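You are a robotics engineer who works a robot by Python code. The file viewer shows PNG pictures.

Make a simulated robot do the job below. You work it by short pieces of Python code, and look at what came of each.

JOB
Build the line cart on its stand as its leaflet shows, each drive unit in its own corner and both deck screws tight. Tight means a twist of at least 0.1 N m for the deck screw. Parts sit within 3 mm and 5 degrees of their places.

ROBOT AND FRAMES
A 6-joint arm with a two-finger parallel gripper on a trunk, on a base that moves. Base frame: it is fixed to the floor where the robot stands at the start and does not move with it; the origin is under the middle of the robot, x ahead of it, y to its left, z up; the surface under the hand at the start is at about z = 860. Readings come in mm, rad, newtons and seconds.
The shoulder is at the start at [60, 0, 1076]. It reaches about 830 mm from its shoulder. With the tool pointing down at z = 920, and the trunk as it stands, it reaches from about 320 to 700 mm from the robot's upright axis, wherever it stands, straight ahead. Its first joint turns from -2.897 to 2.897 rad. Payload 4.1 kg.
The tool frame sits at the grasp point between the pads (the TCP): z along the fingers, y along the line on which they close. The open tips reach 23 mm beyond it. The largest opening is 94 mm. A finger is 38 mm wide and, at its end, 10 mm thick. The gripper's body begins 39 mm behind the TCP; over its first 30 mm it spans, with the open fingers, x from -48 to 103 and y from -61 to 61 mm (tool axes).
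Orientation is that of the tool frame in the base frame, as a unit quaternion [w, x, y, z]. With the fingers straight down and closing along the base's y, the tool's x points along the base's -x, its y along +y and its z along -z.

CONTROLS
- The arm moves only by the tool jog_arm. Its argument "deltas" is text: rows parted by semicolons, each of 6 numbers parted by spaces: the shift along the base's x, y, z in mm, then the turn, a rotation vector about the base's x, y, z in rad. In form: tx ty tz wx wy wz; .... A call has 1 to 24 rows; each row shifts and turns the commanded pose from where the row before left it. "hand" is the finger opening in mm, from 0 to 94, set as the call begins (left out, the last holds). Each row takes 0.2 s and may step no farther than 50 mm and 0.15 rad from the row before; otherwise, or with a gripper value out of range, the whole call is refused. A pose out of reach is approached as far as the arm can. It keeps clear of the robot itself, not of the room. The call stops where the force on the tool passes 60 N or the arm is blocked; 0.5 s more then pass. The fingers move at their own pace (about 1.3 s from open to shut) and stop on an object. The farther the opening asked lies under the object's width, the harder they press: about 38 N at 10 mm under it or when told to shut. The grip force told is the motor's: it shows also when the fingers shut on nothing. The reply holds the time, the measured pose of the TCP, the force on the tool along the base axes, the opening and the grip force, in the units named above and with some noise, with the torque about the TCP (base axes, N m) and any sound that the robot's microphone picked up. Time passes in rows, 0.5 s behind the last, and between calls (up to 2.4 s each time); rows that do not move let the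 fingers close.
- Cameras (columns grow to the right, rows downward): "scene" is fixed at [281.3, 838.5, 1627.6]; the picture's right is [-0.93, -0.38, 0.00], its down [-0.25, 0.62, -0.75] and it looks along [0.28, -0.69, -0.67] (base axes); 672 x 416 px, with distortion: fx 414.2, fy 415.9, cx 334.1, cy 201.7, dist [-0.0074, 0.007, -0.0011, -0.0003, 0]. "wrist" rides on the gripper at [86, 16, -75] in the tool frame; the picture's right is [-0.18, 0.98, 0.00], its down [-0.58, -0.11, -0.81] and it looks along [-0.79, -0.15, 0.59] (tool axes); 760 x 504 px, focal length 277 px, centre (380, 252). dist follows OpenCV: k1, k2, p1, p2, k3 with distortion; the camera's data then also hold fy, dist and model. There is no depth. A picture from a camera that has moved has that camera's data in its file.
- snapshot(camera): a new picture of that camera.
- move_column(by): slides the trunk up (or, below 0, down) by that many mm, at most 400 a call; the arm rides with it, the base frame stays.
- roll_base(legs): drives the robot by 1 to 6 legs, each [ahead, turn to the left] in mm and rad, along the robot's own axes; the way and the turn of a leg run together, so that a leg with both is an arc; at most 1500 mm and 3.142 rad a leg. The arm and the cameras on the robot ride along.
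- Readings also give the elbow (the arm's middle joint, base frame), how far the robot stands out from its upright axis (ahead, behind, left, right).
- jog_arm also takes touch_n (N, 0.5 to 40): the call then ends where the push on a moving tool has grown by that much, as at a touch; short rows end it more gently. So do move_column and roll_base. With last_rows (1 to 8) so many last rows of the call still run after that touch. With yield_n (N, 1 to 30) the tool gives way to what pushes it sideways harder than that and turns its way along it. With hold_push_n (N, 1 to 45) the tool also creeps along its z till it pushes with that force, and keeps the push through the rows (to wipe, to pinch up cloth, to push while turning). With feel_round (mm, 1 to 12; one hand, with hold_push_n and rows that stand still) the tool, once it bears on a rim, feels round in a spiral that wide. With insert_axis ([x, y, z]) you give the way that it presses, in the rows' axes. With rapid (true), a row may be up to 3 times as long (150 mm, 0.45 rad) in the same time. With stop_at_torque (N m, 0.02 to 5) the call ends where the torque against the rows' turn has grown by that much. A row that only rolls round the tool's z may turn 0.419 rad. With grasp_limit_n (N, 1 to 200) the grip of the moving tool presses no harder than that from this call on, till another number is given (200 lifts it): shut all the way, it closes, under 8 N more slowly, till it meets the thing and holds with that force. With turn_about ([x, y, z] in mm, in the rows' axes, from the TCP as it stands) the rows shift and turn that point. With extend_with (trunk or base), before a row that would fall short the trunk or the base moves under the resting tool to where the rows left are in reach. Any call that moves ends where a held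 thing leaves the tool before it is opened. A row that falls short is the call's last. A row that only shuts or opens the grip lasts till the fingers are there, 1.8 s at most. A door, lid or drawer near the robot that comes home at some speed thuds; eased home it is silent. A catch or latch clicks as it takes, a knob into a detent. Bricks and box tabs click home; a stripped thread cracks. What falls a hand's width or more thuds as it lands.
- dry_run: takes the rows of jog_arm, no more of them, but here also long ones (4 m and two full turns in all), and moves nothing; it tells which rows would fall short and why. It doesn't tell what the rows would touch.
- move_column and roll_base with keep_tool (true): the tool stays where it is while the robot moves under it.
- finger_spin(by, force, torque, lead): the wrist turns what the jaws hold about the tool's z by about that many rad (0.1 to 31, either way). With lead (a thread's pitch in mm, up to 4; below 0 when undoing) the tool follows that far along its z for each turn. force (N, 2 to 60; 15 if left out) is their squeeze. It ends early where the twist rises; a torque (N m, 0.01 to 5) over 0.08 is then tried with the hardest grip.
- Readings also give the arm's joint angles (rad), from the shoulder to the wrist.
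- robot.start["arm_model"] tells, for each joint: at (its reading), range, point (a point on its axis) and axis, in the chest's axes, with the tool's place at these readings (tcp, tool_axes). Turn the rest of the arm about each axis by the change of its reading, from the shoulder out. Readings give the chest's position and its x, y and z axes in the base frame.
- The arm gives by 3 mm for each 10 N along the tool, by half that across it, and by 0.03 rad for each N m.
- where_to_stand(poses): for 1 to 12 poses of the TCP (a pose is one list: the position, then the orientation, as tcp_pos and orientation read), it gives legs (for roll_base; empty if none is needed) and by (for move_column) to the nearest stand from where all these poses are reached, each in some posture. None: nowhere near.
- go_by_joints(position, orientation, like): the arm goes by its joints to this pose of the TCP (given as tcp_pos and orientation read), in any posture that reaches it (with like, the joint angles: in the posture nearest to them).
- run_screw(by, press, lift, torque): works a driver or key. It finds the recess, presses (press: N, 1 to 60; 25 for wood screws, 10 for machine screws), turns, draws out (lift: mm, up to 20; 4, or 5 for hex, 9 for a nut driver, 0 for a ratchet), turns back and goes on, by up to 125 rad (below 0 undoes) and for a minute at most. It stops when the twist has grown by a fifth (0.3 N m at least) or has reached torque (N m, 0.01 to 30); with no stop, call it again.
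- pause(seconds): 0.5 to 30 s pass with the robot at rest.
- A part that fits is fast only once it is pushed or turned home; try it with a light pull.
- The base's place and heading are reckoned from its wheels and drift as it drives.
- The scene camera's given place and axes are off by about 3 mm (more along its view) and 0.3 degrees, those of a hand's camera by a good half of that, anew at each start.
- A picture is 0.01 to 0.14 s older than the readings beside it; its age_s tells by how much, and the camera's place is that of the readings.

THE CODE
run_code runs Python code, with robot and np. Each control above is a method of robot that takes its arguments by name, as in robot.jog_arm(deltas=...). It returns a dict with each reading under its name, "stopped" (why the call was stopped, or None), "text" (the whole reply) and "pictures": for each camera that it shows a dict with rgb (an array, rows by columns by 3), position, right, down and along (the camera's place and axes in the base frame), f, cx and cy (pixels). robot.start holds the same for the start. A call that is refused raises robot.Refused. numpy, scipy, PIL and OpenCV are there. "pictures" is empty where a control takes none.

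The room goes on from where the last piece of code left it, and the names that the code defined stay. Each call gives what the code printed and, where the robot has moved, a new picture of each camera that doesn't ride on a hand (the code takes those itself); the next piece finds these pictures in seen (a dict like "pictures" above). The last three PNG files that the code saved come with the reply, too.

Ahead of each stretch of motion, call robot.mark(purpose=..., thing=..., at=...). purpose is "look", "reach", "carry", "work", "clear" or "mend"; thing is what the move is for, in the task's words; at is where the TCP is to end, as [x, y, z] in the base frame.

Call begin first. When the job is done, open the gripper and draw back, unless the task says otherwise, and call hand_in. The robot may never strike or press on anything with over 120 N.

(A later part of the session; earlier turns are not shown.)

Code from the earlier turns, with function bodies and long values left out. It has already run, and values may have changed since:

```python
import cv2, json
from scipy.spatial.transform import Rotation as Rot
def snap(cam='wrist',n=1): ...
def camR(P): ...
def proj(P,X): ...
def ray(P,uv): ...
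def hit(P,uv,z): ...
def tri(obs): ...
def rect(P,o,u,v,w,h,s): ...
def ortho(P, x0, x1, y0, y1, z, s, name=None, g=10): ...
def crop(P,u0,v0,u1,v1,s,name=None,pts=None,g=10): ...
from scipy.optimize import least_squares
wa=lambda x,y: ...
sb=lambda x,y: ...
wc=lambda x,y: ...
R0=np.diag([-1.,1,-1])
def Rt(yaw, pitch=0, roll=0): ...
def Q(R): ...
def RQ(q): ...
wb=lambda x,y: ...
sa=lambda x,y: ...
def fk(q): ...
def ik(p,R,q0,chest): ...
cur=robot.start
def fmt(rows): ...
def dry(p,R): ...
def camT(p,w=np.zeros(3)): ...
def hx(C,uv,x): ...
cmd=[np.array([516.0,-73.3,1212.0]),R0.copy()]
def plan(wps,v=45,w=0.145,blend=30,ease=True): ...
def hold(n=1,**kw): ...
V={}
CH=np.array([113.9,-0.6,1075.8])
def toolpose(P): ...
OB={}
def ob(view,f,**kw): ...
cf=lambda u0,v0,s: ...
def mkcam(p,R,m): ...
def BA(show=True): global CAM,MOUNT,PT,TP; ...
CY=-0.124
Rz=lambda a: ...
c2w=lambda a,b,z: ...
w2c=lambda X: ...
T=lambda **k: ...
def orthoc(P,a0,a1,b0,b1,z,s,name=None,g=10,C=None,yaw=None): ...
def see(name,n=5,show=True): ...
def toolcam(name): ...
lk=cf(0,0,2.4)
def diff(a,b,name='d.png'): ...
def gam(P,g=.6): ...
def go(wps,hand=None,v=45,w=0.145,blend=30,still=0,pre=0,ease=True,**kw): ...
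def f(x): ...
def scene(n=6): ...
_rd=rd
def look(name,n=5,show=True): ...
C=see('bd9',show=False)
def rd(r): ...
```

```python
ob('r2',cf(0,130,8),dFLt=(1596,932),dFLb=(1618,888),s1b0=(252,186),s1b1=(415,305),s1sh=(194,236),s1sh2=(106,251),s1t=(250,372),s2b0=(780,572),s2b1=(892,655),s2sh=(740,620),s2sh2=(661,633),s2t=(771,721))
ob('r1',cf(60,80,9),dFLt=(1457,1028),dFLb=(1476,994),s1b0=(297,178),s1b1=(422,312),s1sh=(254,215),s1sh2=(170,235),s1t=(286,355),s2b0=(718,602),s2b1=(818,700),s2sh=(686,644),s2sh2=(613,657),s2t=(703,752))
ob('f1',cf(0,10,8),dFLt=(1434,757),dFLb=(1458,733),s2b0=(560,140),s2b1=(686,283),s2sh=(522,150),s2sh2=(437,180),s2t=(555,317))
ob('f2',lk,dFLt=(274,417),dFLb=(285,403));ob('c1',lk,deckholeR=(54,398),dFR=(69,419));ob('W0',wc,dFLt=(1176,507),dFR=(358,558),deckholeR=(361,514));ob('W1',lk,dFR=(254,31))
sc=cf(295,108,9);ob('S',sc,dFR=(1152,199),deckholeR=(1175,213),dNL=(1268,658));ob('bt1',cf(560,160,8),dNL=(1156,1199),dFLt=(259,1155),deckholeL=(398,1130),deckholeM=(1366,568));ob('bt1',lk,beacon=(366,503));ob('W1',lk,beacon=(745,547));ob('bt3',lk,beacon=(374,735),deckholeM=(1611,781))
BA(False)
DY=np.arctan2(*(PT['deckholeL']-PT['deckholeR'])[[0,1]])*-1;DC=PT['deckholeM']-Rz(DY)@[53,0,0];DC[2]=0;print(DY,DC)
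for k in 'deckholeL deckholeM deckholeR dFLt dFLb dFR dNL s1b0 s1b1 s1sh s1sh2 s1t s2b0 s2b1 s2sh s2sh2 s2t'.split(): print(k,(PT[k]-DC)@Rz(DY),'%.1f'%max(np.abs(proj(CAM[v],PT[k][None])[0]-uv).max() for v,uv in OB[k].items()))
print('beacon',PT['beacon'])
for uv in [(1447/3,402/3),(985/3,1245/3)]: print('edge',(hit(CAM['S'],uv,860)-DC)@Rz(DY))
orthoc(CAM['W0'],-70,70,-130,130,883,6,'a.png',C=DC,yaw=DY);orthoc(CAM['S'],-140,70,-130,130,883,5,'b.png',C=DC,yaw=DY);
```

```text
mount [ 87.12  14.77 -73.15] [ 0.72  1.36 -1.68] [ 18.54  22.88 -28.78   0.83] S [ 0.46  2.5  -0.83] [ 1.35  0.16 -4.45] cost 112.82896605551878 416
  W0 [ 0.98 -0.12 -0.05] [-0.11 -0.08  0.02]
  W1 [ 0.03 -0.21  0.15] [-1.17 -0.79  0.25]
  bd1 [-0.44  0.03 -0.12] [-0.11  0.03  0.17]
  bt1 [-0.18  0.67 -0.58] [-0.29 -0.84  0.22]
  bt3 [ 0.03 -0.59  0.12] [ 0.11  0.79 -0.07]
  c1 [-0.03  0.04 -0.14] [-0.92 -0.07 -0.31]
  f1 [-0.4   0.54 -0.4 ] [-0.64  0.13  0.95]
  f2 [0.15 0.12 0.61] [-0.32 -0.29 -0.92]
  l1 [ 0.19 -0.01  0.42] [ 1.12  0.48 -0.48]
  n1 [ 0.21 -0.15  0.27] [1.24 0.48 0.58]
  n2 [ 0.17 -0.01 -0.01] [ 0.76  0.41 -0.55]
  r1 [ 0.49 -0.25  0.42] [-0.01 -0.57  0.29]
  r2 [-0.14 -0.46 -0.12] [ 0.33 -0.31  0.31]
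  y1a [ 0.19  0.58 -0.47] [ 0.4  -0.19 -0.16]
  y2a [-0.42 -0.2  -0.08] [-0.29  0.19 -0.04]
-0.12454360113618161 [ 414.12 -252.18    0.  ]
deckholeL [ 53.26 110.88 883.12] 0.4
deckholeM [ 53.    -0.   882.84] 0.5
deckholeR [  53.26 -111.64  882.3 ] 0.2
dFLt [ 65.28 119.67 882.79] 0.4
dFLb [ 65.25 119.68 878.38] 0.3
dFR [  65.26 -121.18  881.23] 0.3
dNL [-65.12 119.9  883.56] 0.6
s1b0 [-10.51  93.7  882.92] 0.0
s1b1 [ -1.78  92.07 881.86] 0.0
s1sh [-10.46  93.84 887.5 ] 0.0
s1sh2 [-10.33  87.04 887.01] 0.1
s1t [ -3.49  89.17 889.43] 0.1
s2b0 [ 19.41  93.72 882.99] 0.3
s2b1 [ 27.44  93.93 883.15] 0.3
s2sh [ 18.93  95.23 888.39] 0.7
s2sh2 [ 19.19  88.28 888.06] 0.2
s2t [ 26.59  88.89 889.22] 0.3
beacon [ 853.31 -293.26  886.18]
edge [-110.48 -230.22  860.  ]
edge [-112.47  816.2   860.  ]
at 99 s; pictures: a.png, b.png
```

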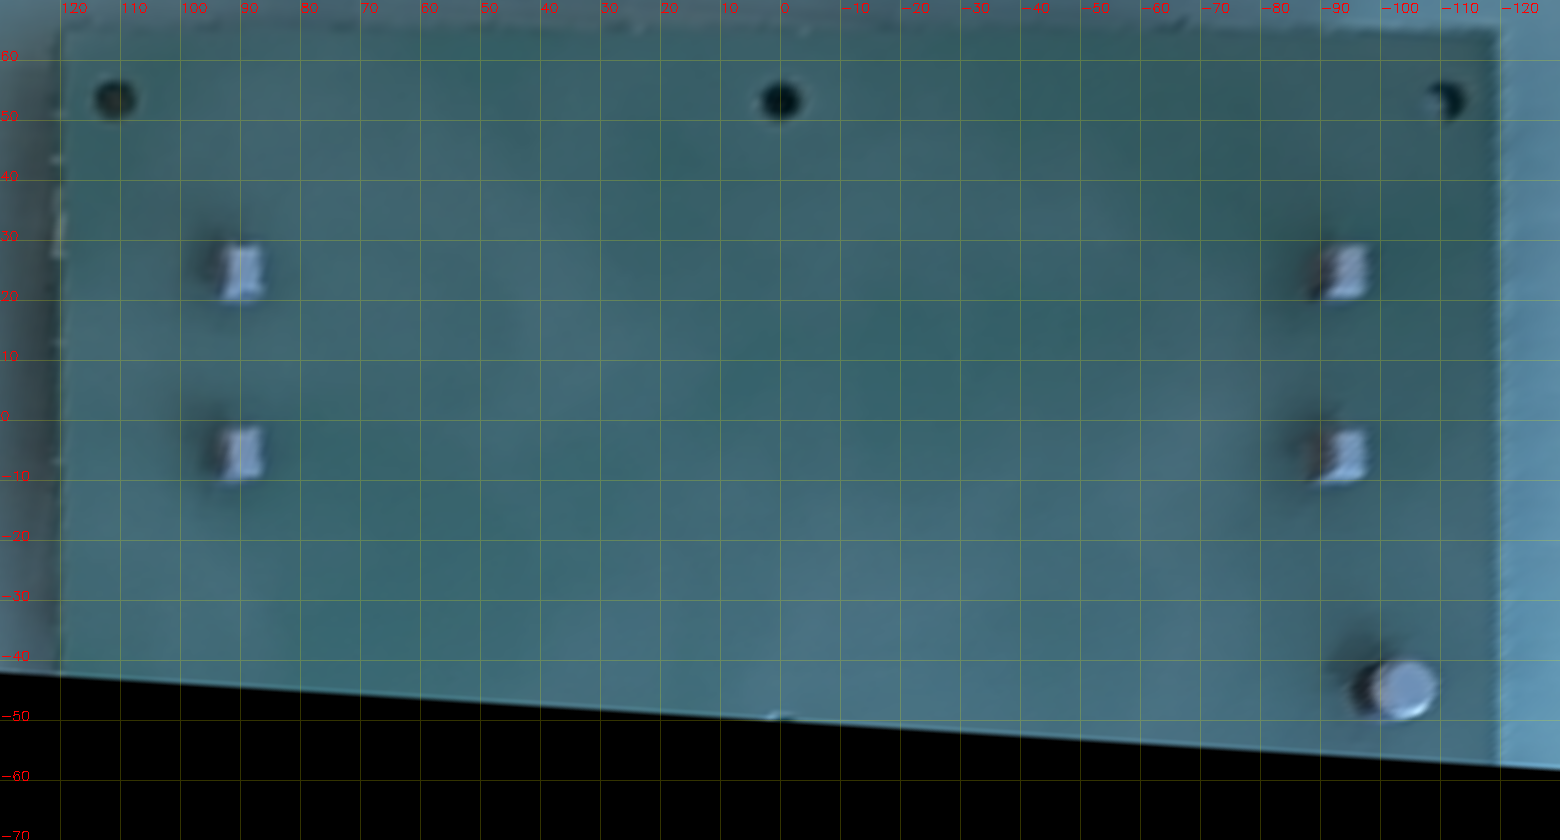

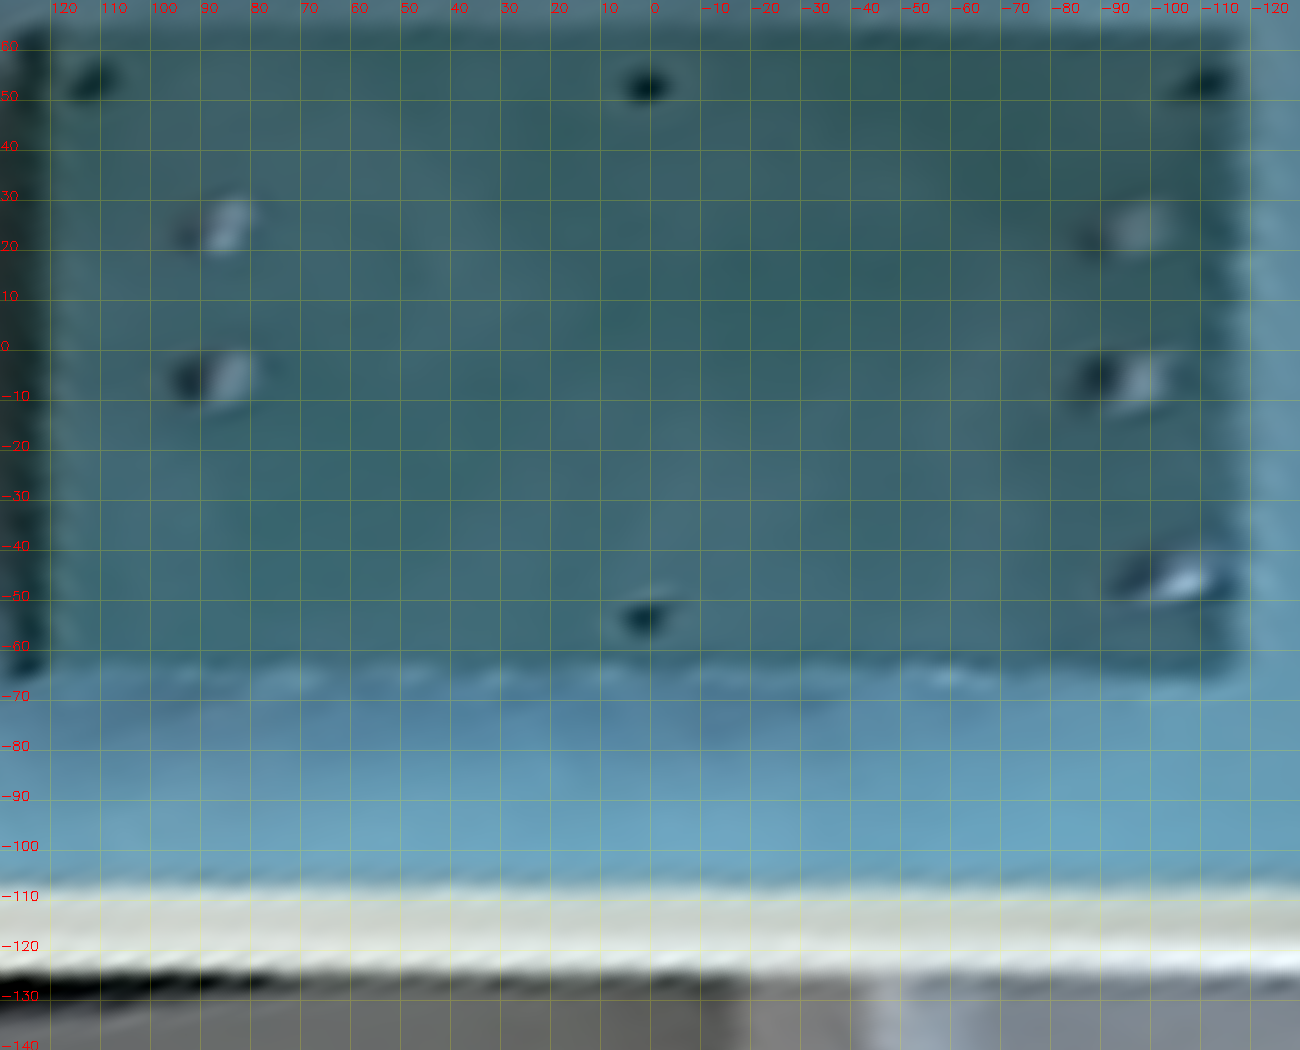

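```python
Rx=lambda a:Rot.from_euler('x',a).as_matrix()
d2w=lambda a,b,z:DC+Rz(DY)@np.array([a,b,z])
PH=.16;RD=Rz(DY)@Rx(-PH)@R0;gd=d2w(8.5,107.35,903.9);print(gd,ik(gd,RD,cur['joint angles'],CH),dry(gd,RD),ik(gd+[0,0,70],RD,cur['joint angles'],CH))
if 'every row' in dry(gd,RD):
    robot.mark(purpose='reach',thing='deck',at=gd.tolist())
    go([(np.r_[cmd[0][:2],975],None),(gd+[0,-1.5,972],RD),(gd+[0,-1.5,0]+[0,0,20],None)][:1]+[(np.r_[gd[:2]+[0,-1.5],972],RD),(gd+[0,-1.5,18],None)],v=30,blend=[15,20])
    C=see('dk1');print((TP['dk1'][0]-DC)@Rz(DY));orthoc(C,-70,70,-130,140,882.9,6,'a.png',C=DC,yaw=DY);
```

```text
[ 435.89 -146.72  903.9 ] (array([ 0.42,  0.28,  0.  ,  2.44, -0.4 ,  0.4 ,  0.07]), np.float64(5.725018288993052e-13)) every row is in reach (array([ 0.42,  0.05,  0.  ,  2.42, -0.26,  0.64, -0.09]), np.float64(9.36945121108525e-13))
t 102.2 p [436.3, -147.3, 921.5] ypr [-0.121, 0.004, -0.161] F [0.0, 0.6, -0.5] M [-0.01, -0.01, 0.03] gap 43.0 0.2
   rows 12 cmd [ 435.89 -148.22  921.9 ] fk [ 436.38 -146.47  921.54]
   cam in tool [ 87.44  16.14 -76.09] vs cmd [ 86.93  16.82 -76.15] chest [ 112.9    0.5 1081.5]
   pose-cmd [0.45 1.32 0.3 ] [0.57 5.05 3.31]
[  8.97 107.23 922.2 ]
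at 102 s; pictures: scene, look.png, a.png
```

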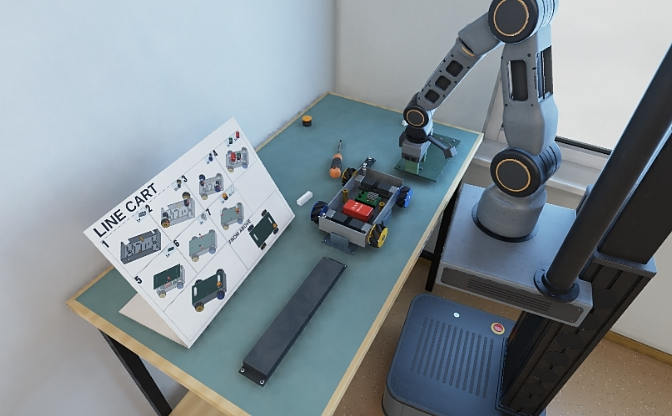

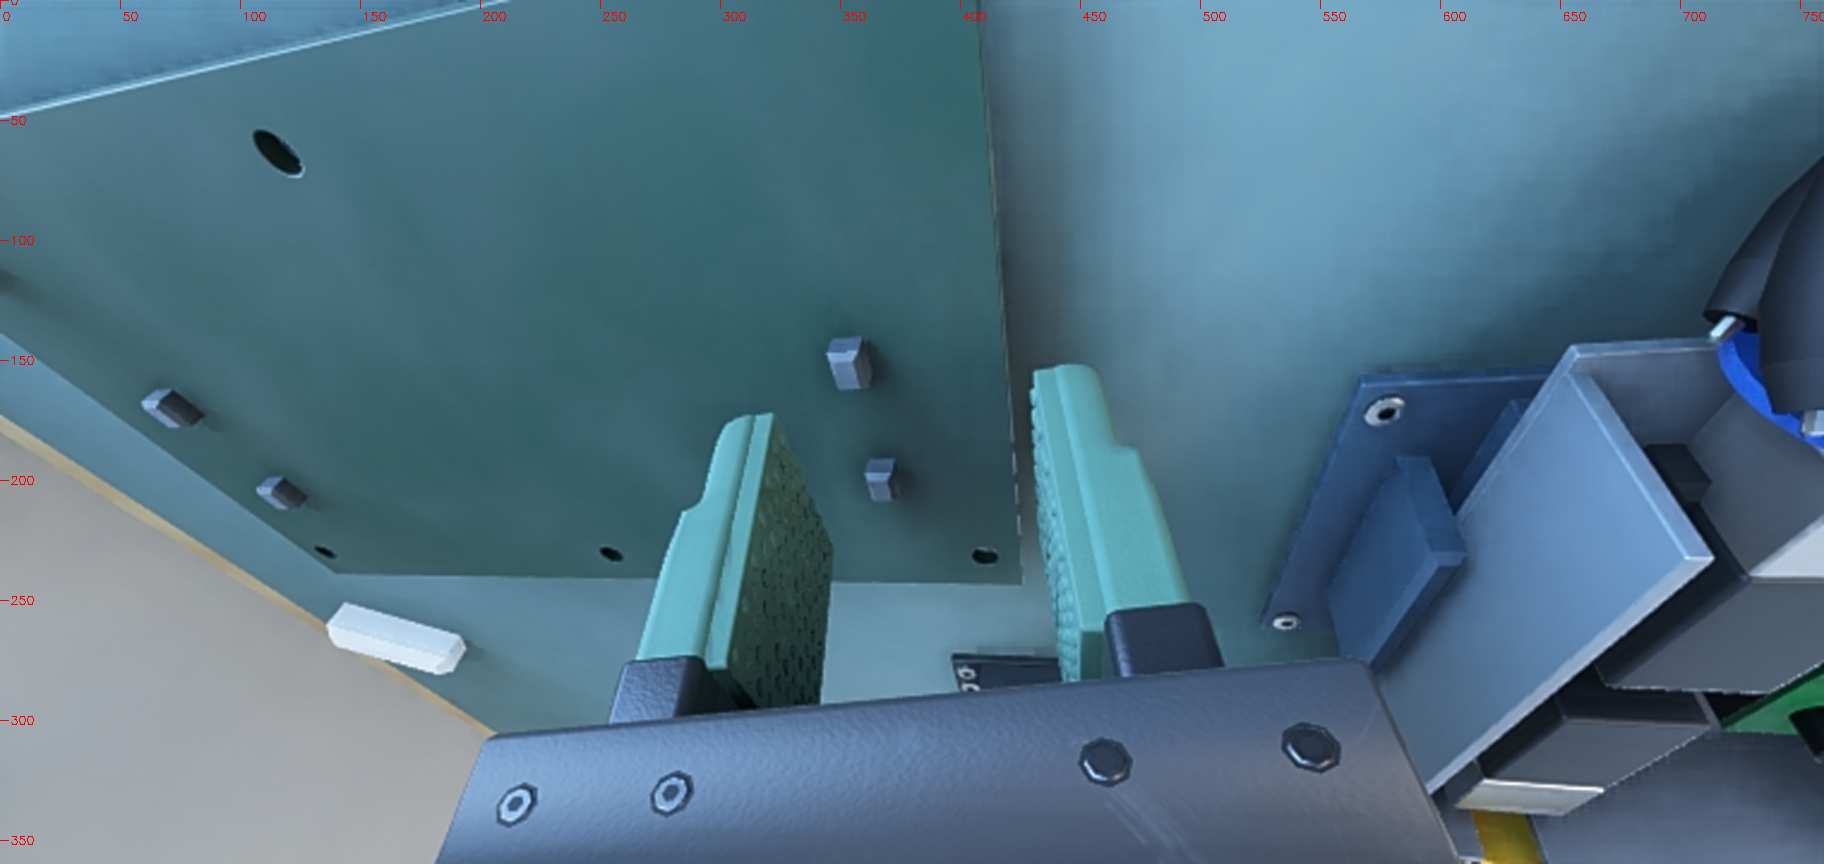

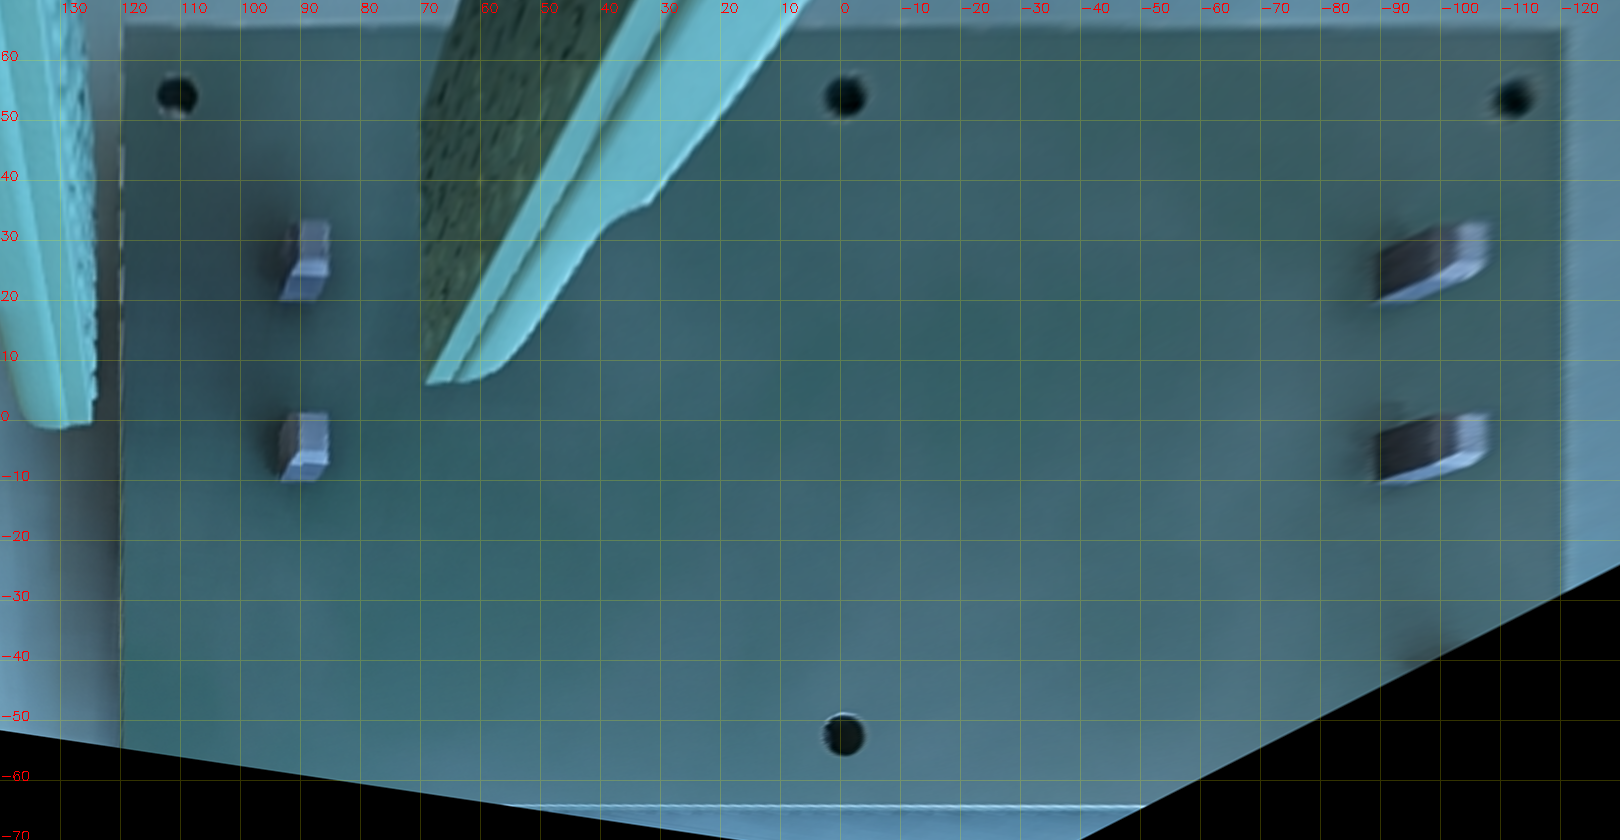

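```python
DH=np.array([[53,111,0],[53,0,0],[53,-111,0],[-53,0,0.]])
def darkc(C,R,t,X,s=10,h=7):
    o=t+R@(X+[h,h,0]);im=rect(C,o,-R[:,1],-R[:,0],2*h,2*h,s).astype(float).mean(2)
    bg=np.median(im);mn=np.percentile(im,3);m=(im<(bg+mn)/2).astype(np.uint8)
    n,lab,st,ce=cv2.connectedComponentsWithStats(m);k=1+np.argmax(st[1:,4]);c=(ce[k]+.5)/s
    return proj(C,(o-R[:,1]*c[0]-R[:,0]*c[1])[None])[0],2*np.sqrt(st[k,4]/np.pi)/s
def deckpose(C,R,t,use=(0,1,2,3),it=3):
    for _ in range(it):
        o=[darkc(C,R,t,DH[i]) for i in use];uv=np.array([a for a,_ in o])
        f=lambda x:np.r_[(proj(C,DH[list(use)]@(Rot.from_rotvec(x[3:]).as_matrix()@R).T+t+x[:3])-uv).ravel(),x[3:]*.3]
        s=least_squares(f,np.zeros(6));R=Rot.from_rotvec(s.x[3:]).as_matrix()@R;t=t+s.x[:3]
    print('   deck res',np.abs(s.fun).max().round(2),'dia',np.round([d for _,d in o],1),'t',t,'ypr mrad',Rot.from_matrix(R).as_euler('ZYX')*1000);return R,t
Rd,td=deckpose(C,Rz(DY),DC+[0,0,882.9])
def rel(name,Rd,td):
    p,R=TP[name];print('   tcp in deck',(p-td)@Rd,'rot',Rot.from_matrix(Rd.T@R@R0.T).as_euler('ZYX')*1000);return R.T@Rd,R.T@(td-p)
rel('dk1',Rd,td)
h=((TP['dk1'][0]-td)@Rd)[2]
go([(cmd[0]+[0,0,21.2-h],Rz(-.002)@Rot.from_euler('y',-.003).as_matrix()@RD)],v=4,touch_n=4,ease=False)
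C=see('dk2');Rd,td=deckpose(C,Rd,td);rel('dk2',Rd,td);crop(gam(C),280,130,480,290,7,'a.png');
```

```text
deck res 0.1 dia [5.8 6.2 5.6 6.5] t [ 414.34 -252.61  883.31] ypr mrad [-127.48    0.25    0.74]
   tcp in deck [  8.37 107.68  38.82] rot [   6.25    4.84 -160.79]
t 103.7 p [436.5, -145.2, 906.2] ypr [-0.121, 0.002, -0.161] F [0.0, 0.5, -0.2] M [0.02, -0.01, -0.01] gap 43.0 0.0
   rows 5 cmd [ 435.89 -148.22  904.28] fk [ 436.21 -146.52  904.84]
   cam in tool [ 88.46  14.46 -74.36] vs cmd [ 88.    16.67 -77.11] chest [ 112.7    0.6 1081.5]
   pose-cmd [0.08 2.08 1.66] [0.1  7.02 4.93]
   deck res 0.15 dia [6.  5.7 5.5 6.5] t [ 414.16 -252.22  883.36] ypr mrad [-128.64    0.79   -0.63]
   tcp in deck [  8.   107.99  22.65] rot [   7.02    3.2  -159.78]
at 104 s; pictures: scene, look.png, a.png
```

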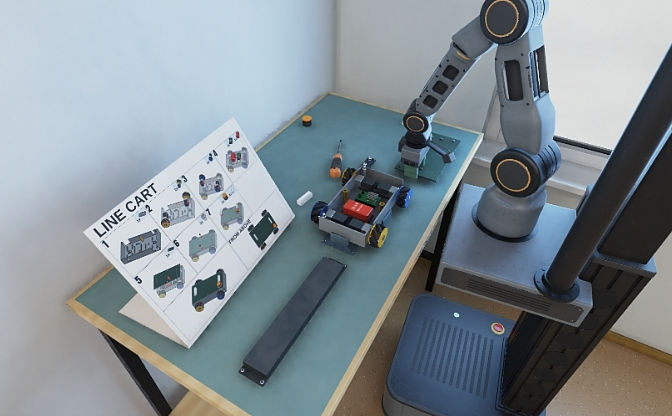

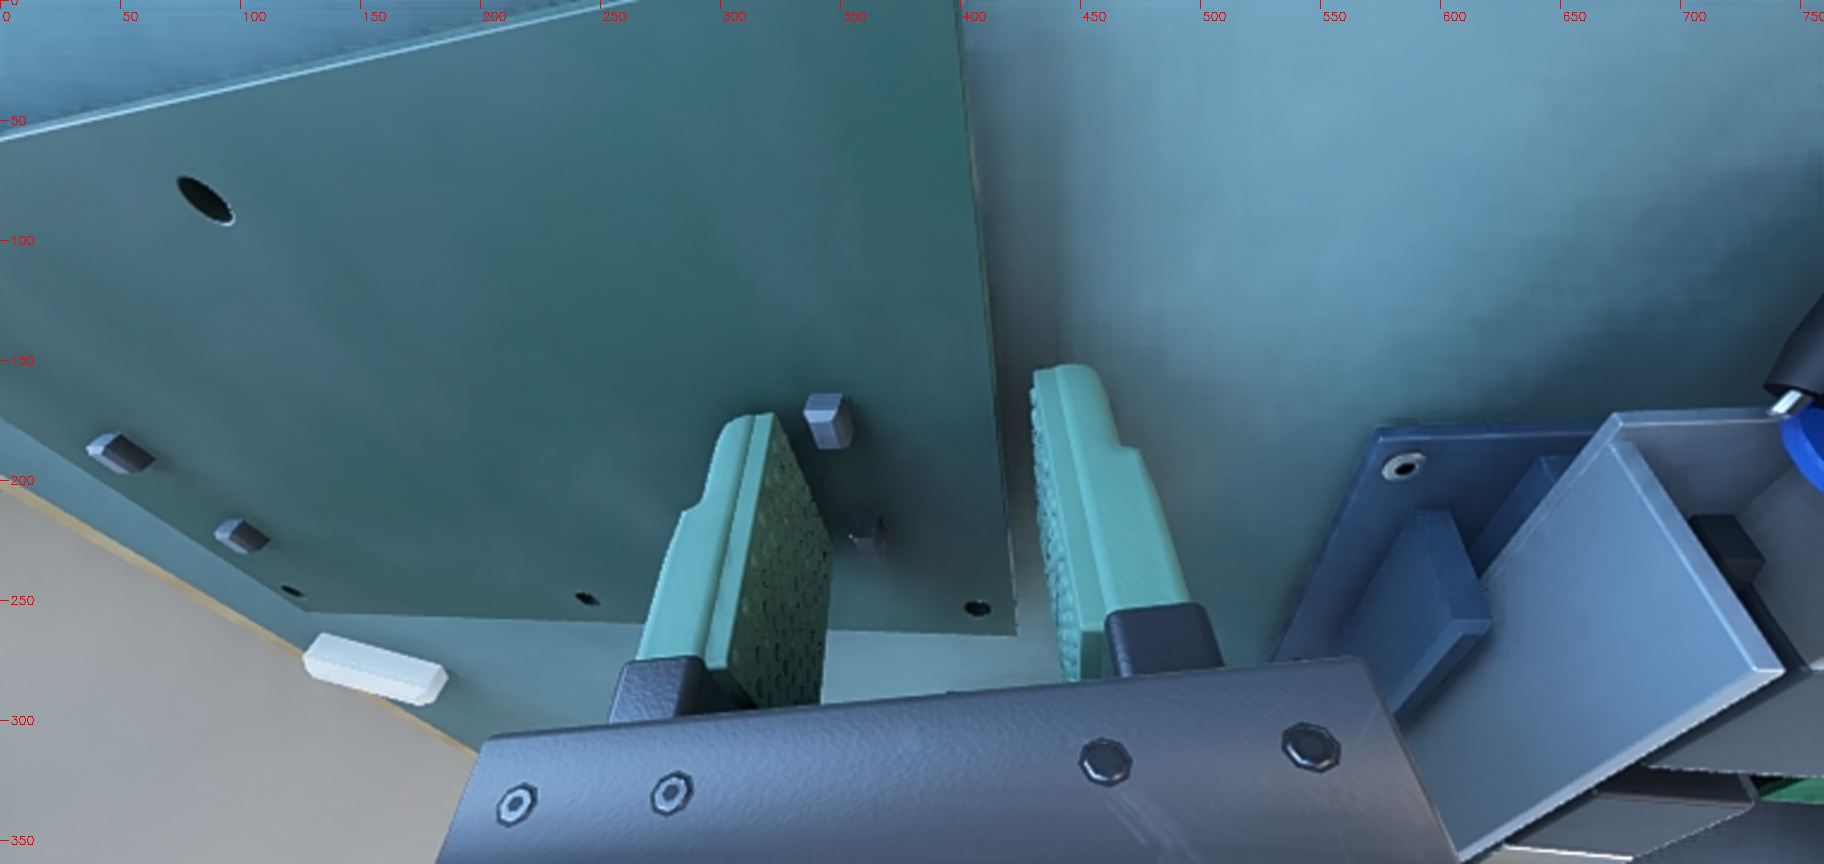

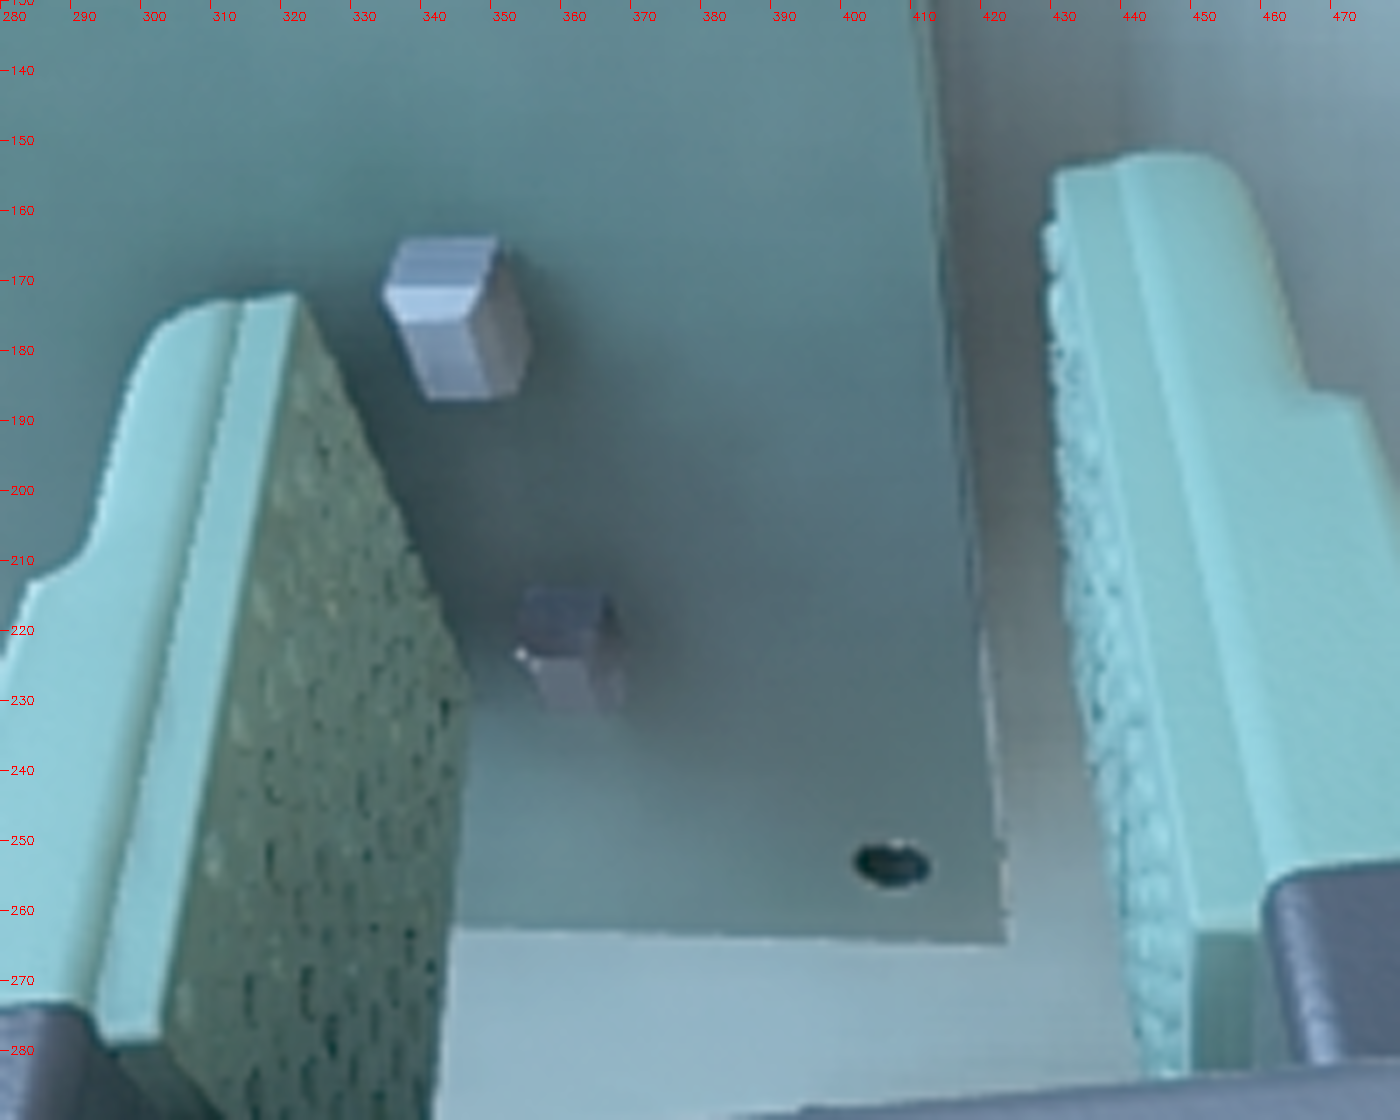

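```python
go([(cmd[0]+[.3,-.6,-1.8],Rz(-.005)@cmd[1])])
hold(1,hand=0)
C=see('dk3',show=False);Rd,td=deckpose(C,Rd,td);Rr,tr=rel('dk3',Rd,td);crop(gam(C),280,130,480,290,7,'a.png')
if 29<cur['finger_gap']<35:
    robot.mark(purpose='carry',thing='deck',at=c2w(8.5,107.4,949).tolist())
    go([(cmd[0]+[0,0,7],None)],v=3.5)
    C=see('dk4');p,R=TP['dk4'];Rd,td=deckpose(C,R@Rr,p+R@tr);Rr,tr=rel('dk4',Rd,td)
```

```text
t 104.2 p [436.8, -146.7, 903.3] ypr [-0.128, -0.004, -0.156] F [0.2, 0.0, -0.4] M [0.03, -0.01, -0.01] gap 43.0 0.1
   rows 1 cmd [ 436.19 -148.82  902.48] fk [ 437.19 -147.23  902.66]
t 105.8 p [436.7, -146.6, 903.6] ypr [-0.128, -0.004, -0.156] F [0.2, 0.1, -0.6] M [0.03, 0.02, 0.04] gap 32.5 38.2
   >> mean force: [-0.04, -0.09, 0.51]
   cam in tool [ 88.02  15.87 -74.33] vs cmd [ 87.97  17.39 -75.71] chest [ 112.8    0.5 1081.4]
   pose-cmd [0.16 2.04 0.82] [ 3.65 -1.01  1.04]
   deck res 0.15 dia [6.2 5.9 5.8 6.6] t [ 413.61 -251.7   883.03] ypr mrad [-132.75    0.62   -0.08]
   tcp in deck [  8.64 107.01  20.29] rot [   2.23   -4.12 -155.8 ]
t 107.2 p [436.5, -147.4, 910.8] ypr [-0.13, -0.0, -0.156] F [-0.6, 0.4, -1.1] M [0.18, -0.05, -0.02] gap 32.5 38.0
   rows 4 cmd [ 436.19 -148.82  909.48] fk [ 437.32 -146.95  910.04]
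   cam in tool [ 88.12  16.29 -73.65] vs cmd [ 87.83  17.14 -75.46] chest [ 112.9    0.5 1081.4]
   pose-cmd [0.39 1.65 0.98] [3.77 1.93 1.22]
   deck res 0.02 dia [6.2 5.9 5.5 6.5] t [ 413.87 -252.12  890.27] ypr mrad [-132.97    4.45   -1.05]
   tcp in deck [  8.5  107.01  20.34] rot [   2.64   -5.03 -155.1 ]
at 107 s; pictures: scene, a.png, look.png
```

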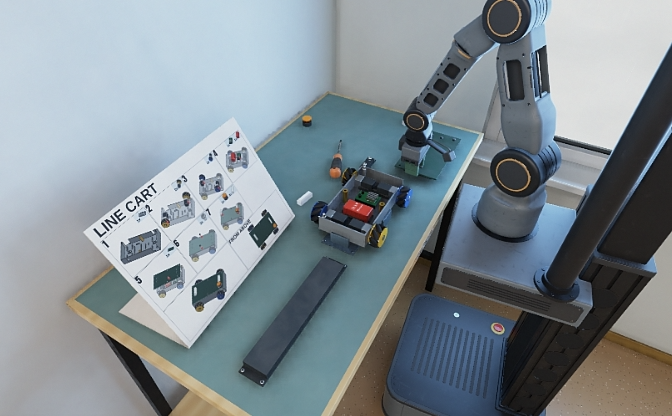

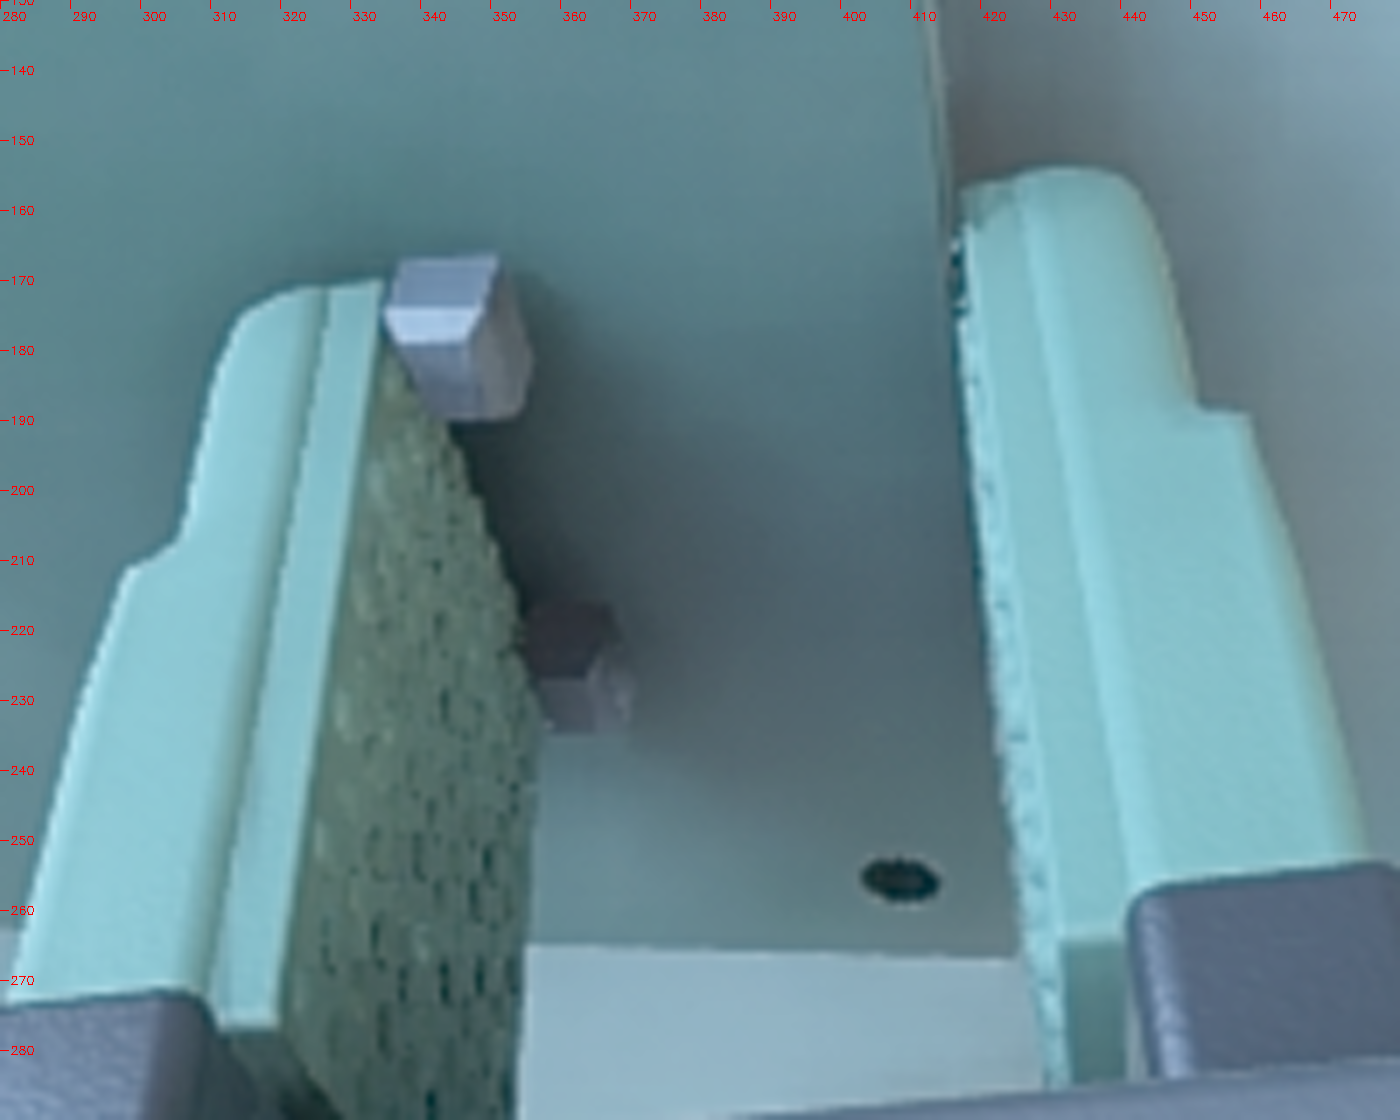

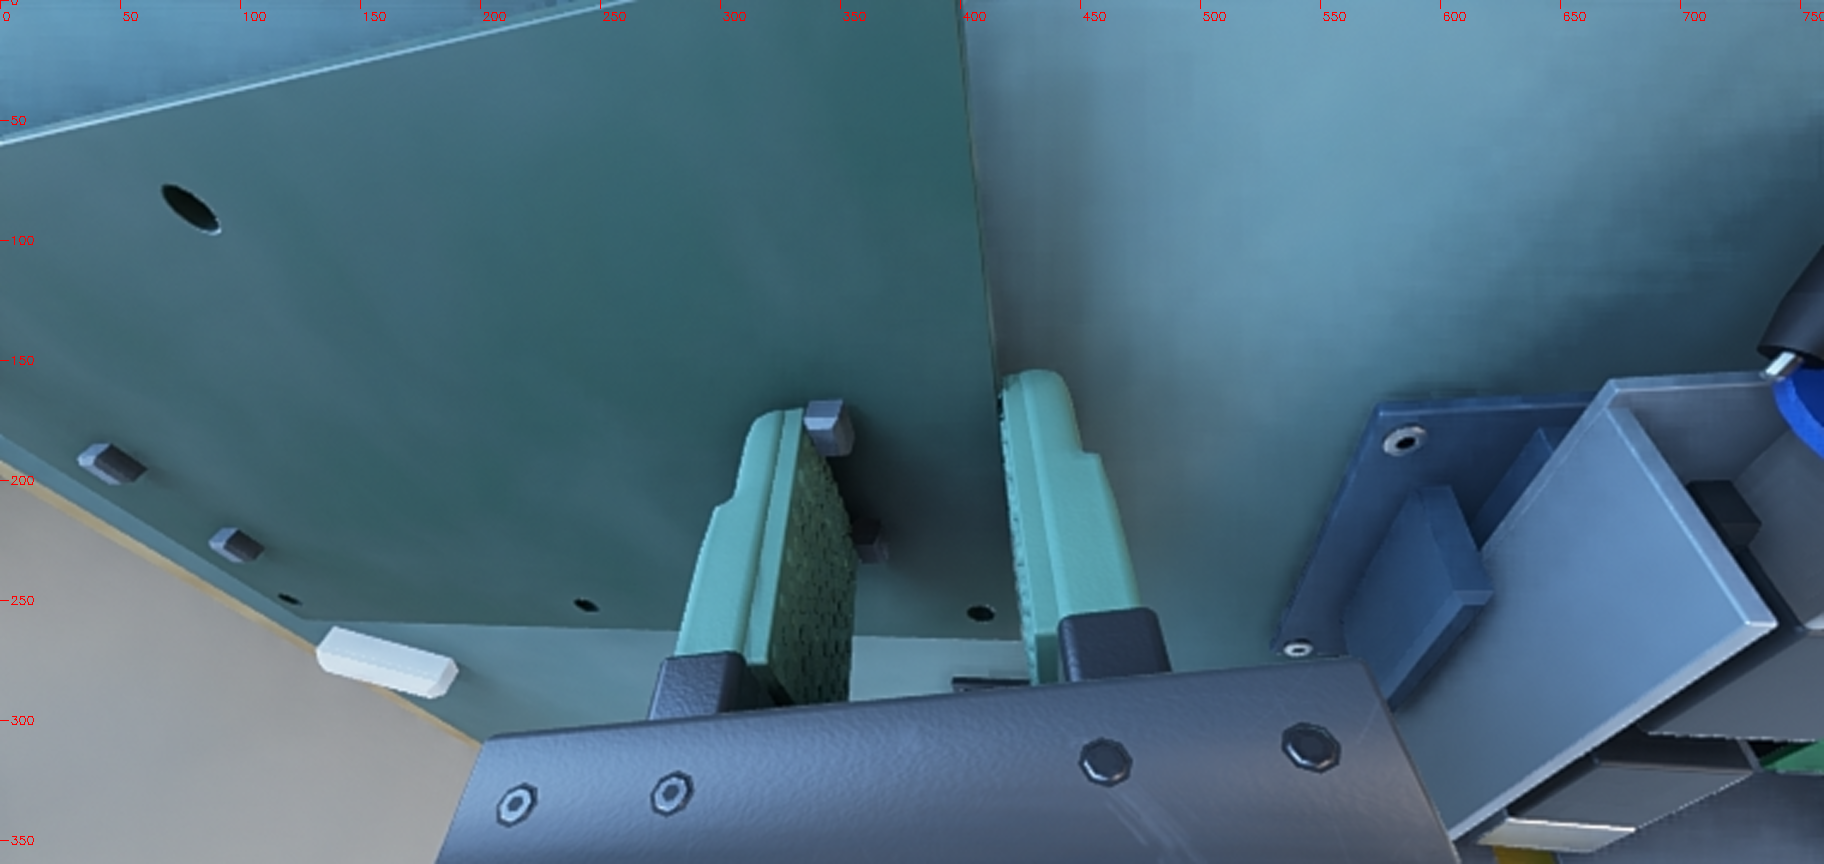

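```python
CC=c2w(.1,-.25,0);CY=-.1262
def tool_for(Rd,td): R=Rd@Rr.T;return td-R@tr,R
ep=TP['dk4'][0]-cmd[0];eR=TP['dk4'][1]@cmd[1].T
p,R=tool_for(Rz(CY),c2w(0,0,945));print(p)
go([(np.r_[cmd[0][:2],988],None),(np.r_[p[:2]-ep[:2],988],R),(p-ep,None)],v=26,blend=[25,15])
C=see('dk5');p,R=TP['dk5'];Rd,td=deckpose(C,R@Rr,p+R@tr);rel('dk5',Rd,td);print(w2c(td))
orthoc(C,-100,70,-130,140,924.2,6,'a.png');S2=scene();crop(S2,290,140,440,270,9,'b.png');
```

```text
[541.77 172.03 965.34]
t 111.1 p [543.0, 175.5, 962.8] ypr [-0.12, -0.001, -0.152] F [0.2, -0.5, -1.2] M [0.19, -0.02, 0.0] gap 32.5 37.9
   rows 18 cmd [541.38 170.38 964.36] fk [542.44 172.74 963.59]
   cam in tool [ 90.01  13.96 -76.21] vs cmd [ 88.84  18.87 -75.81] chest [ 113.     0.7 1081.5]
   pose-cmd [ 0.46  3.63 -0.45] [2.47 4.73 0.97]
   deck res 0.08 dia [6.2 5.9 5.6 6.6] t [520.03  68.87 943.35] ypr mrad [-124.88    4.78    1.93]
   tcp in deck [  8.45 107.08  20.39] rot [   2.29   -4.8  -155.17]
[ -0.08   1.94 943.35]
at 111 s; pictures: scene, look.png, a.png, b.png
```

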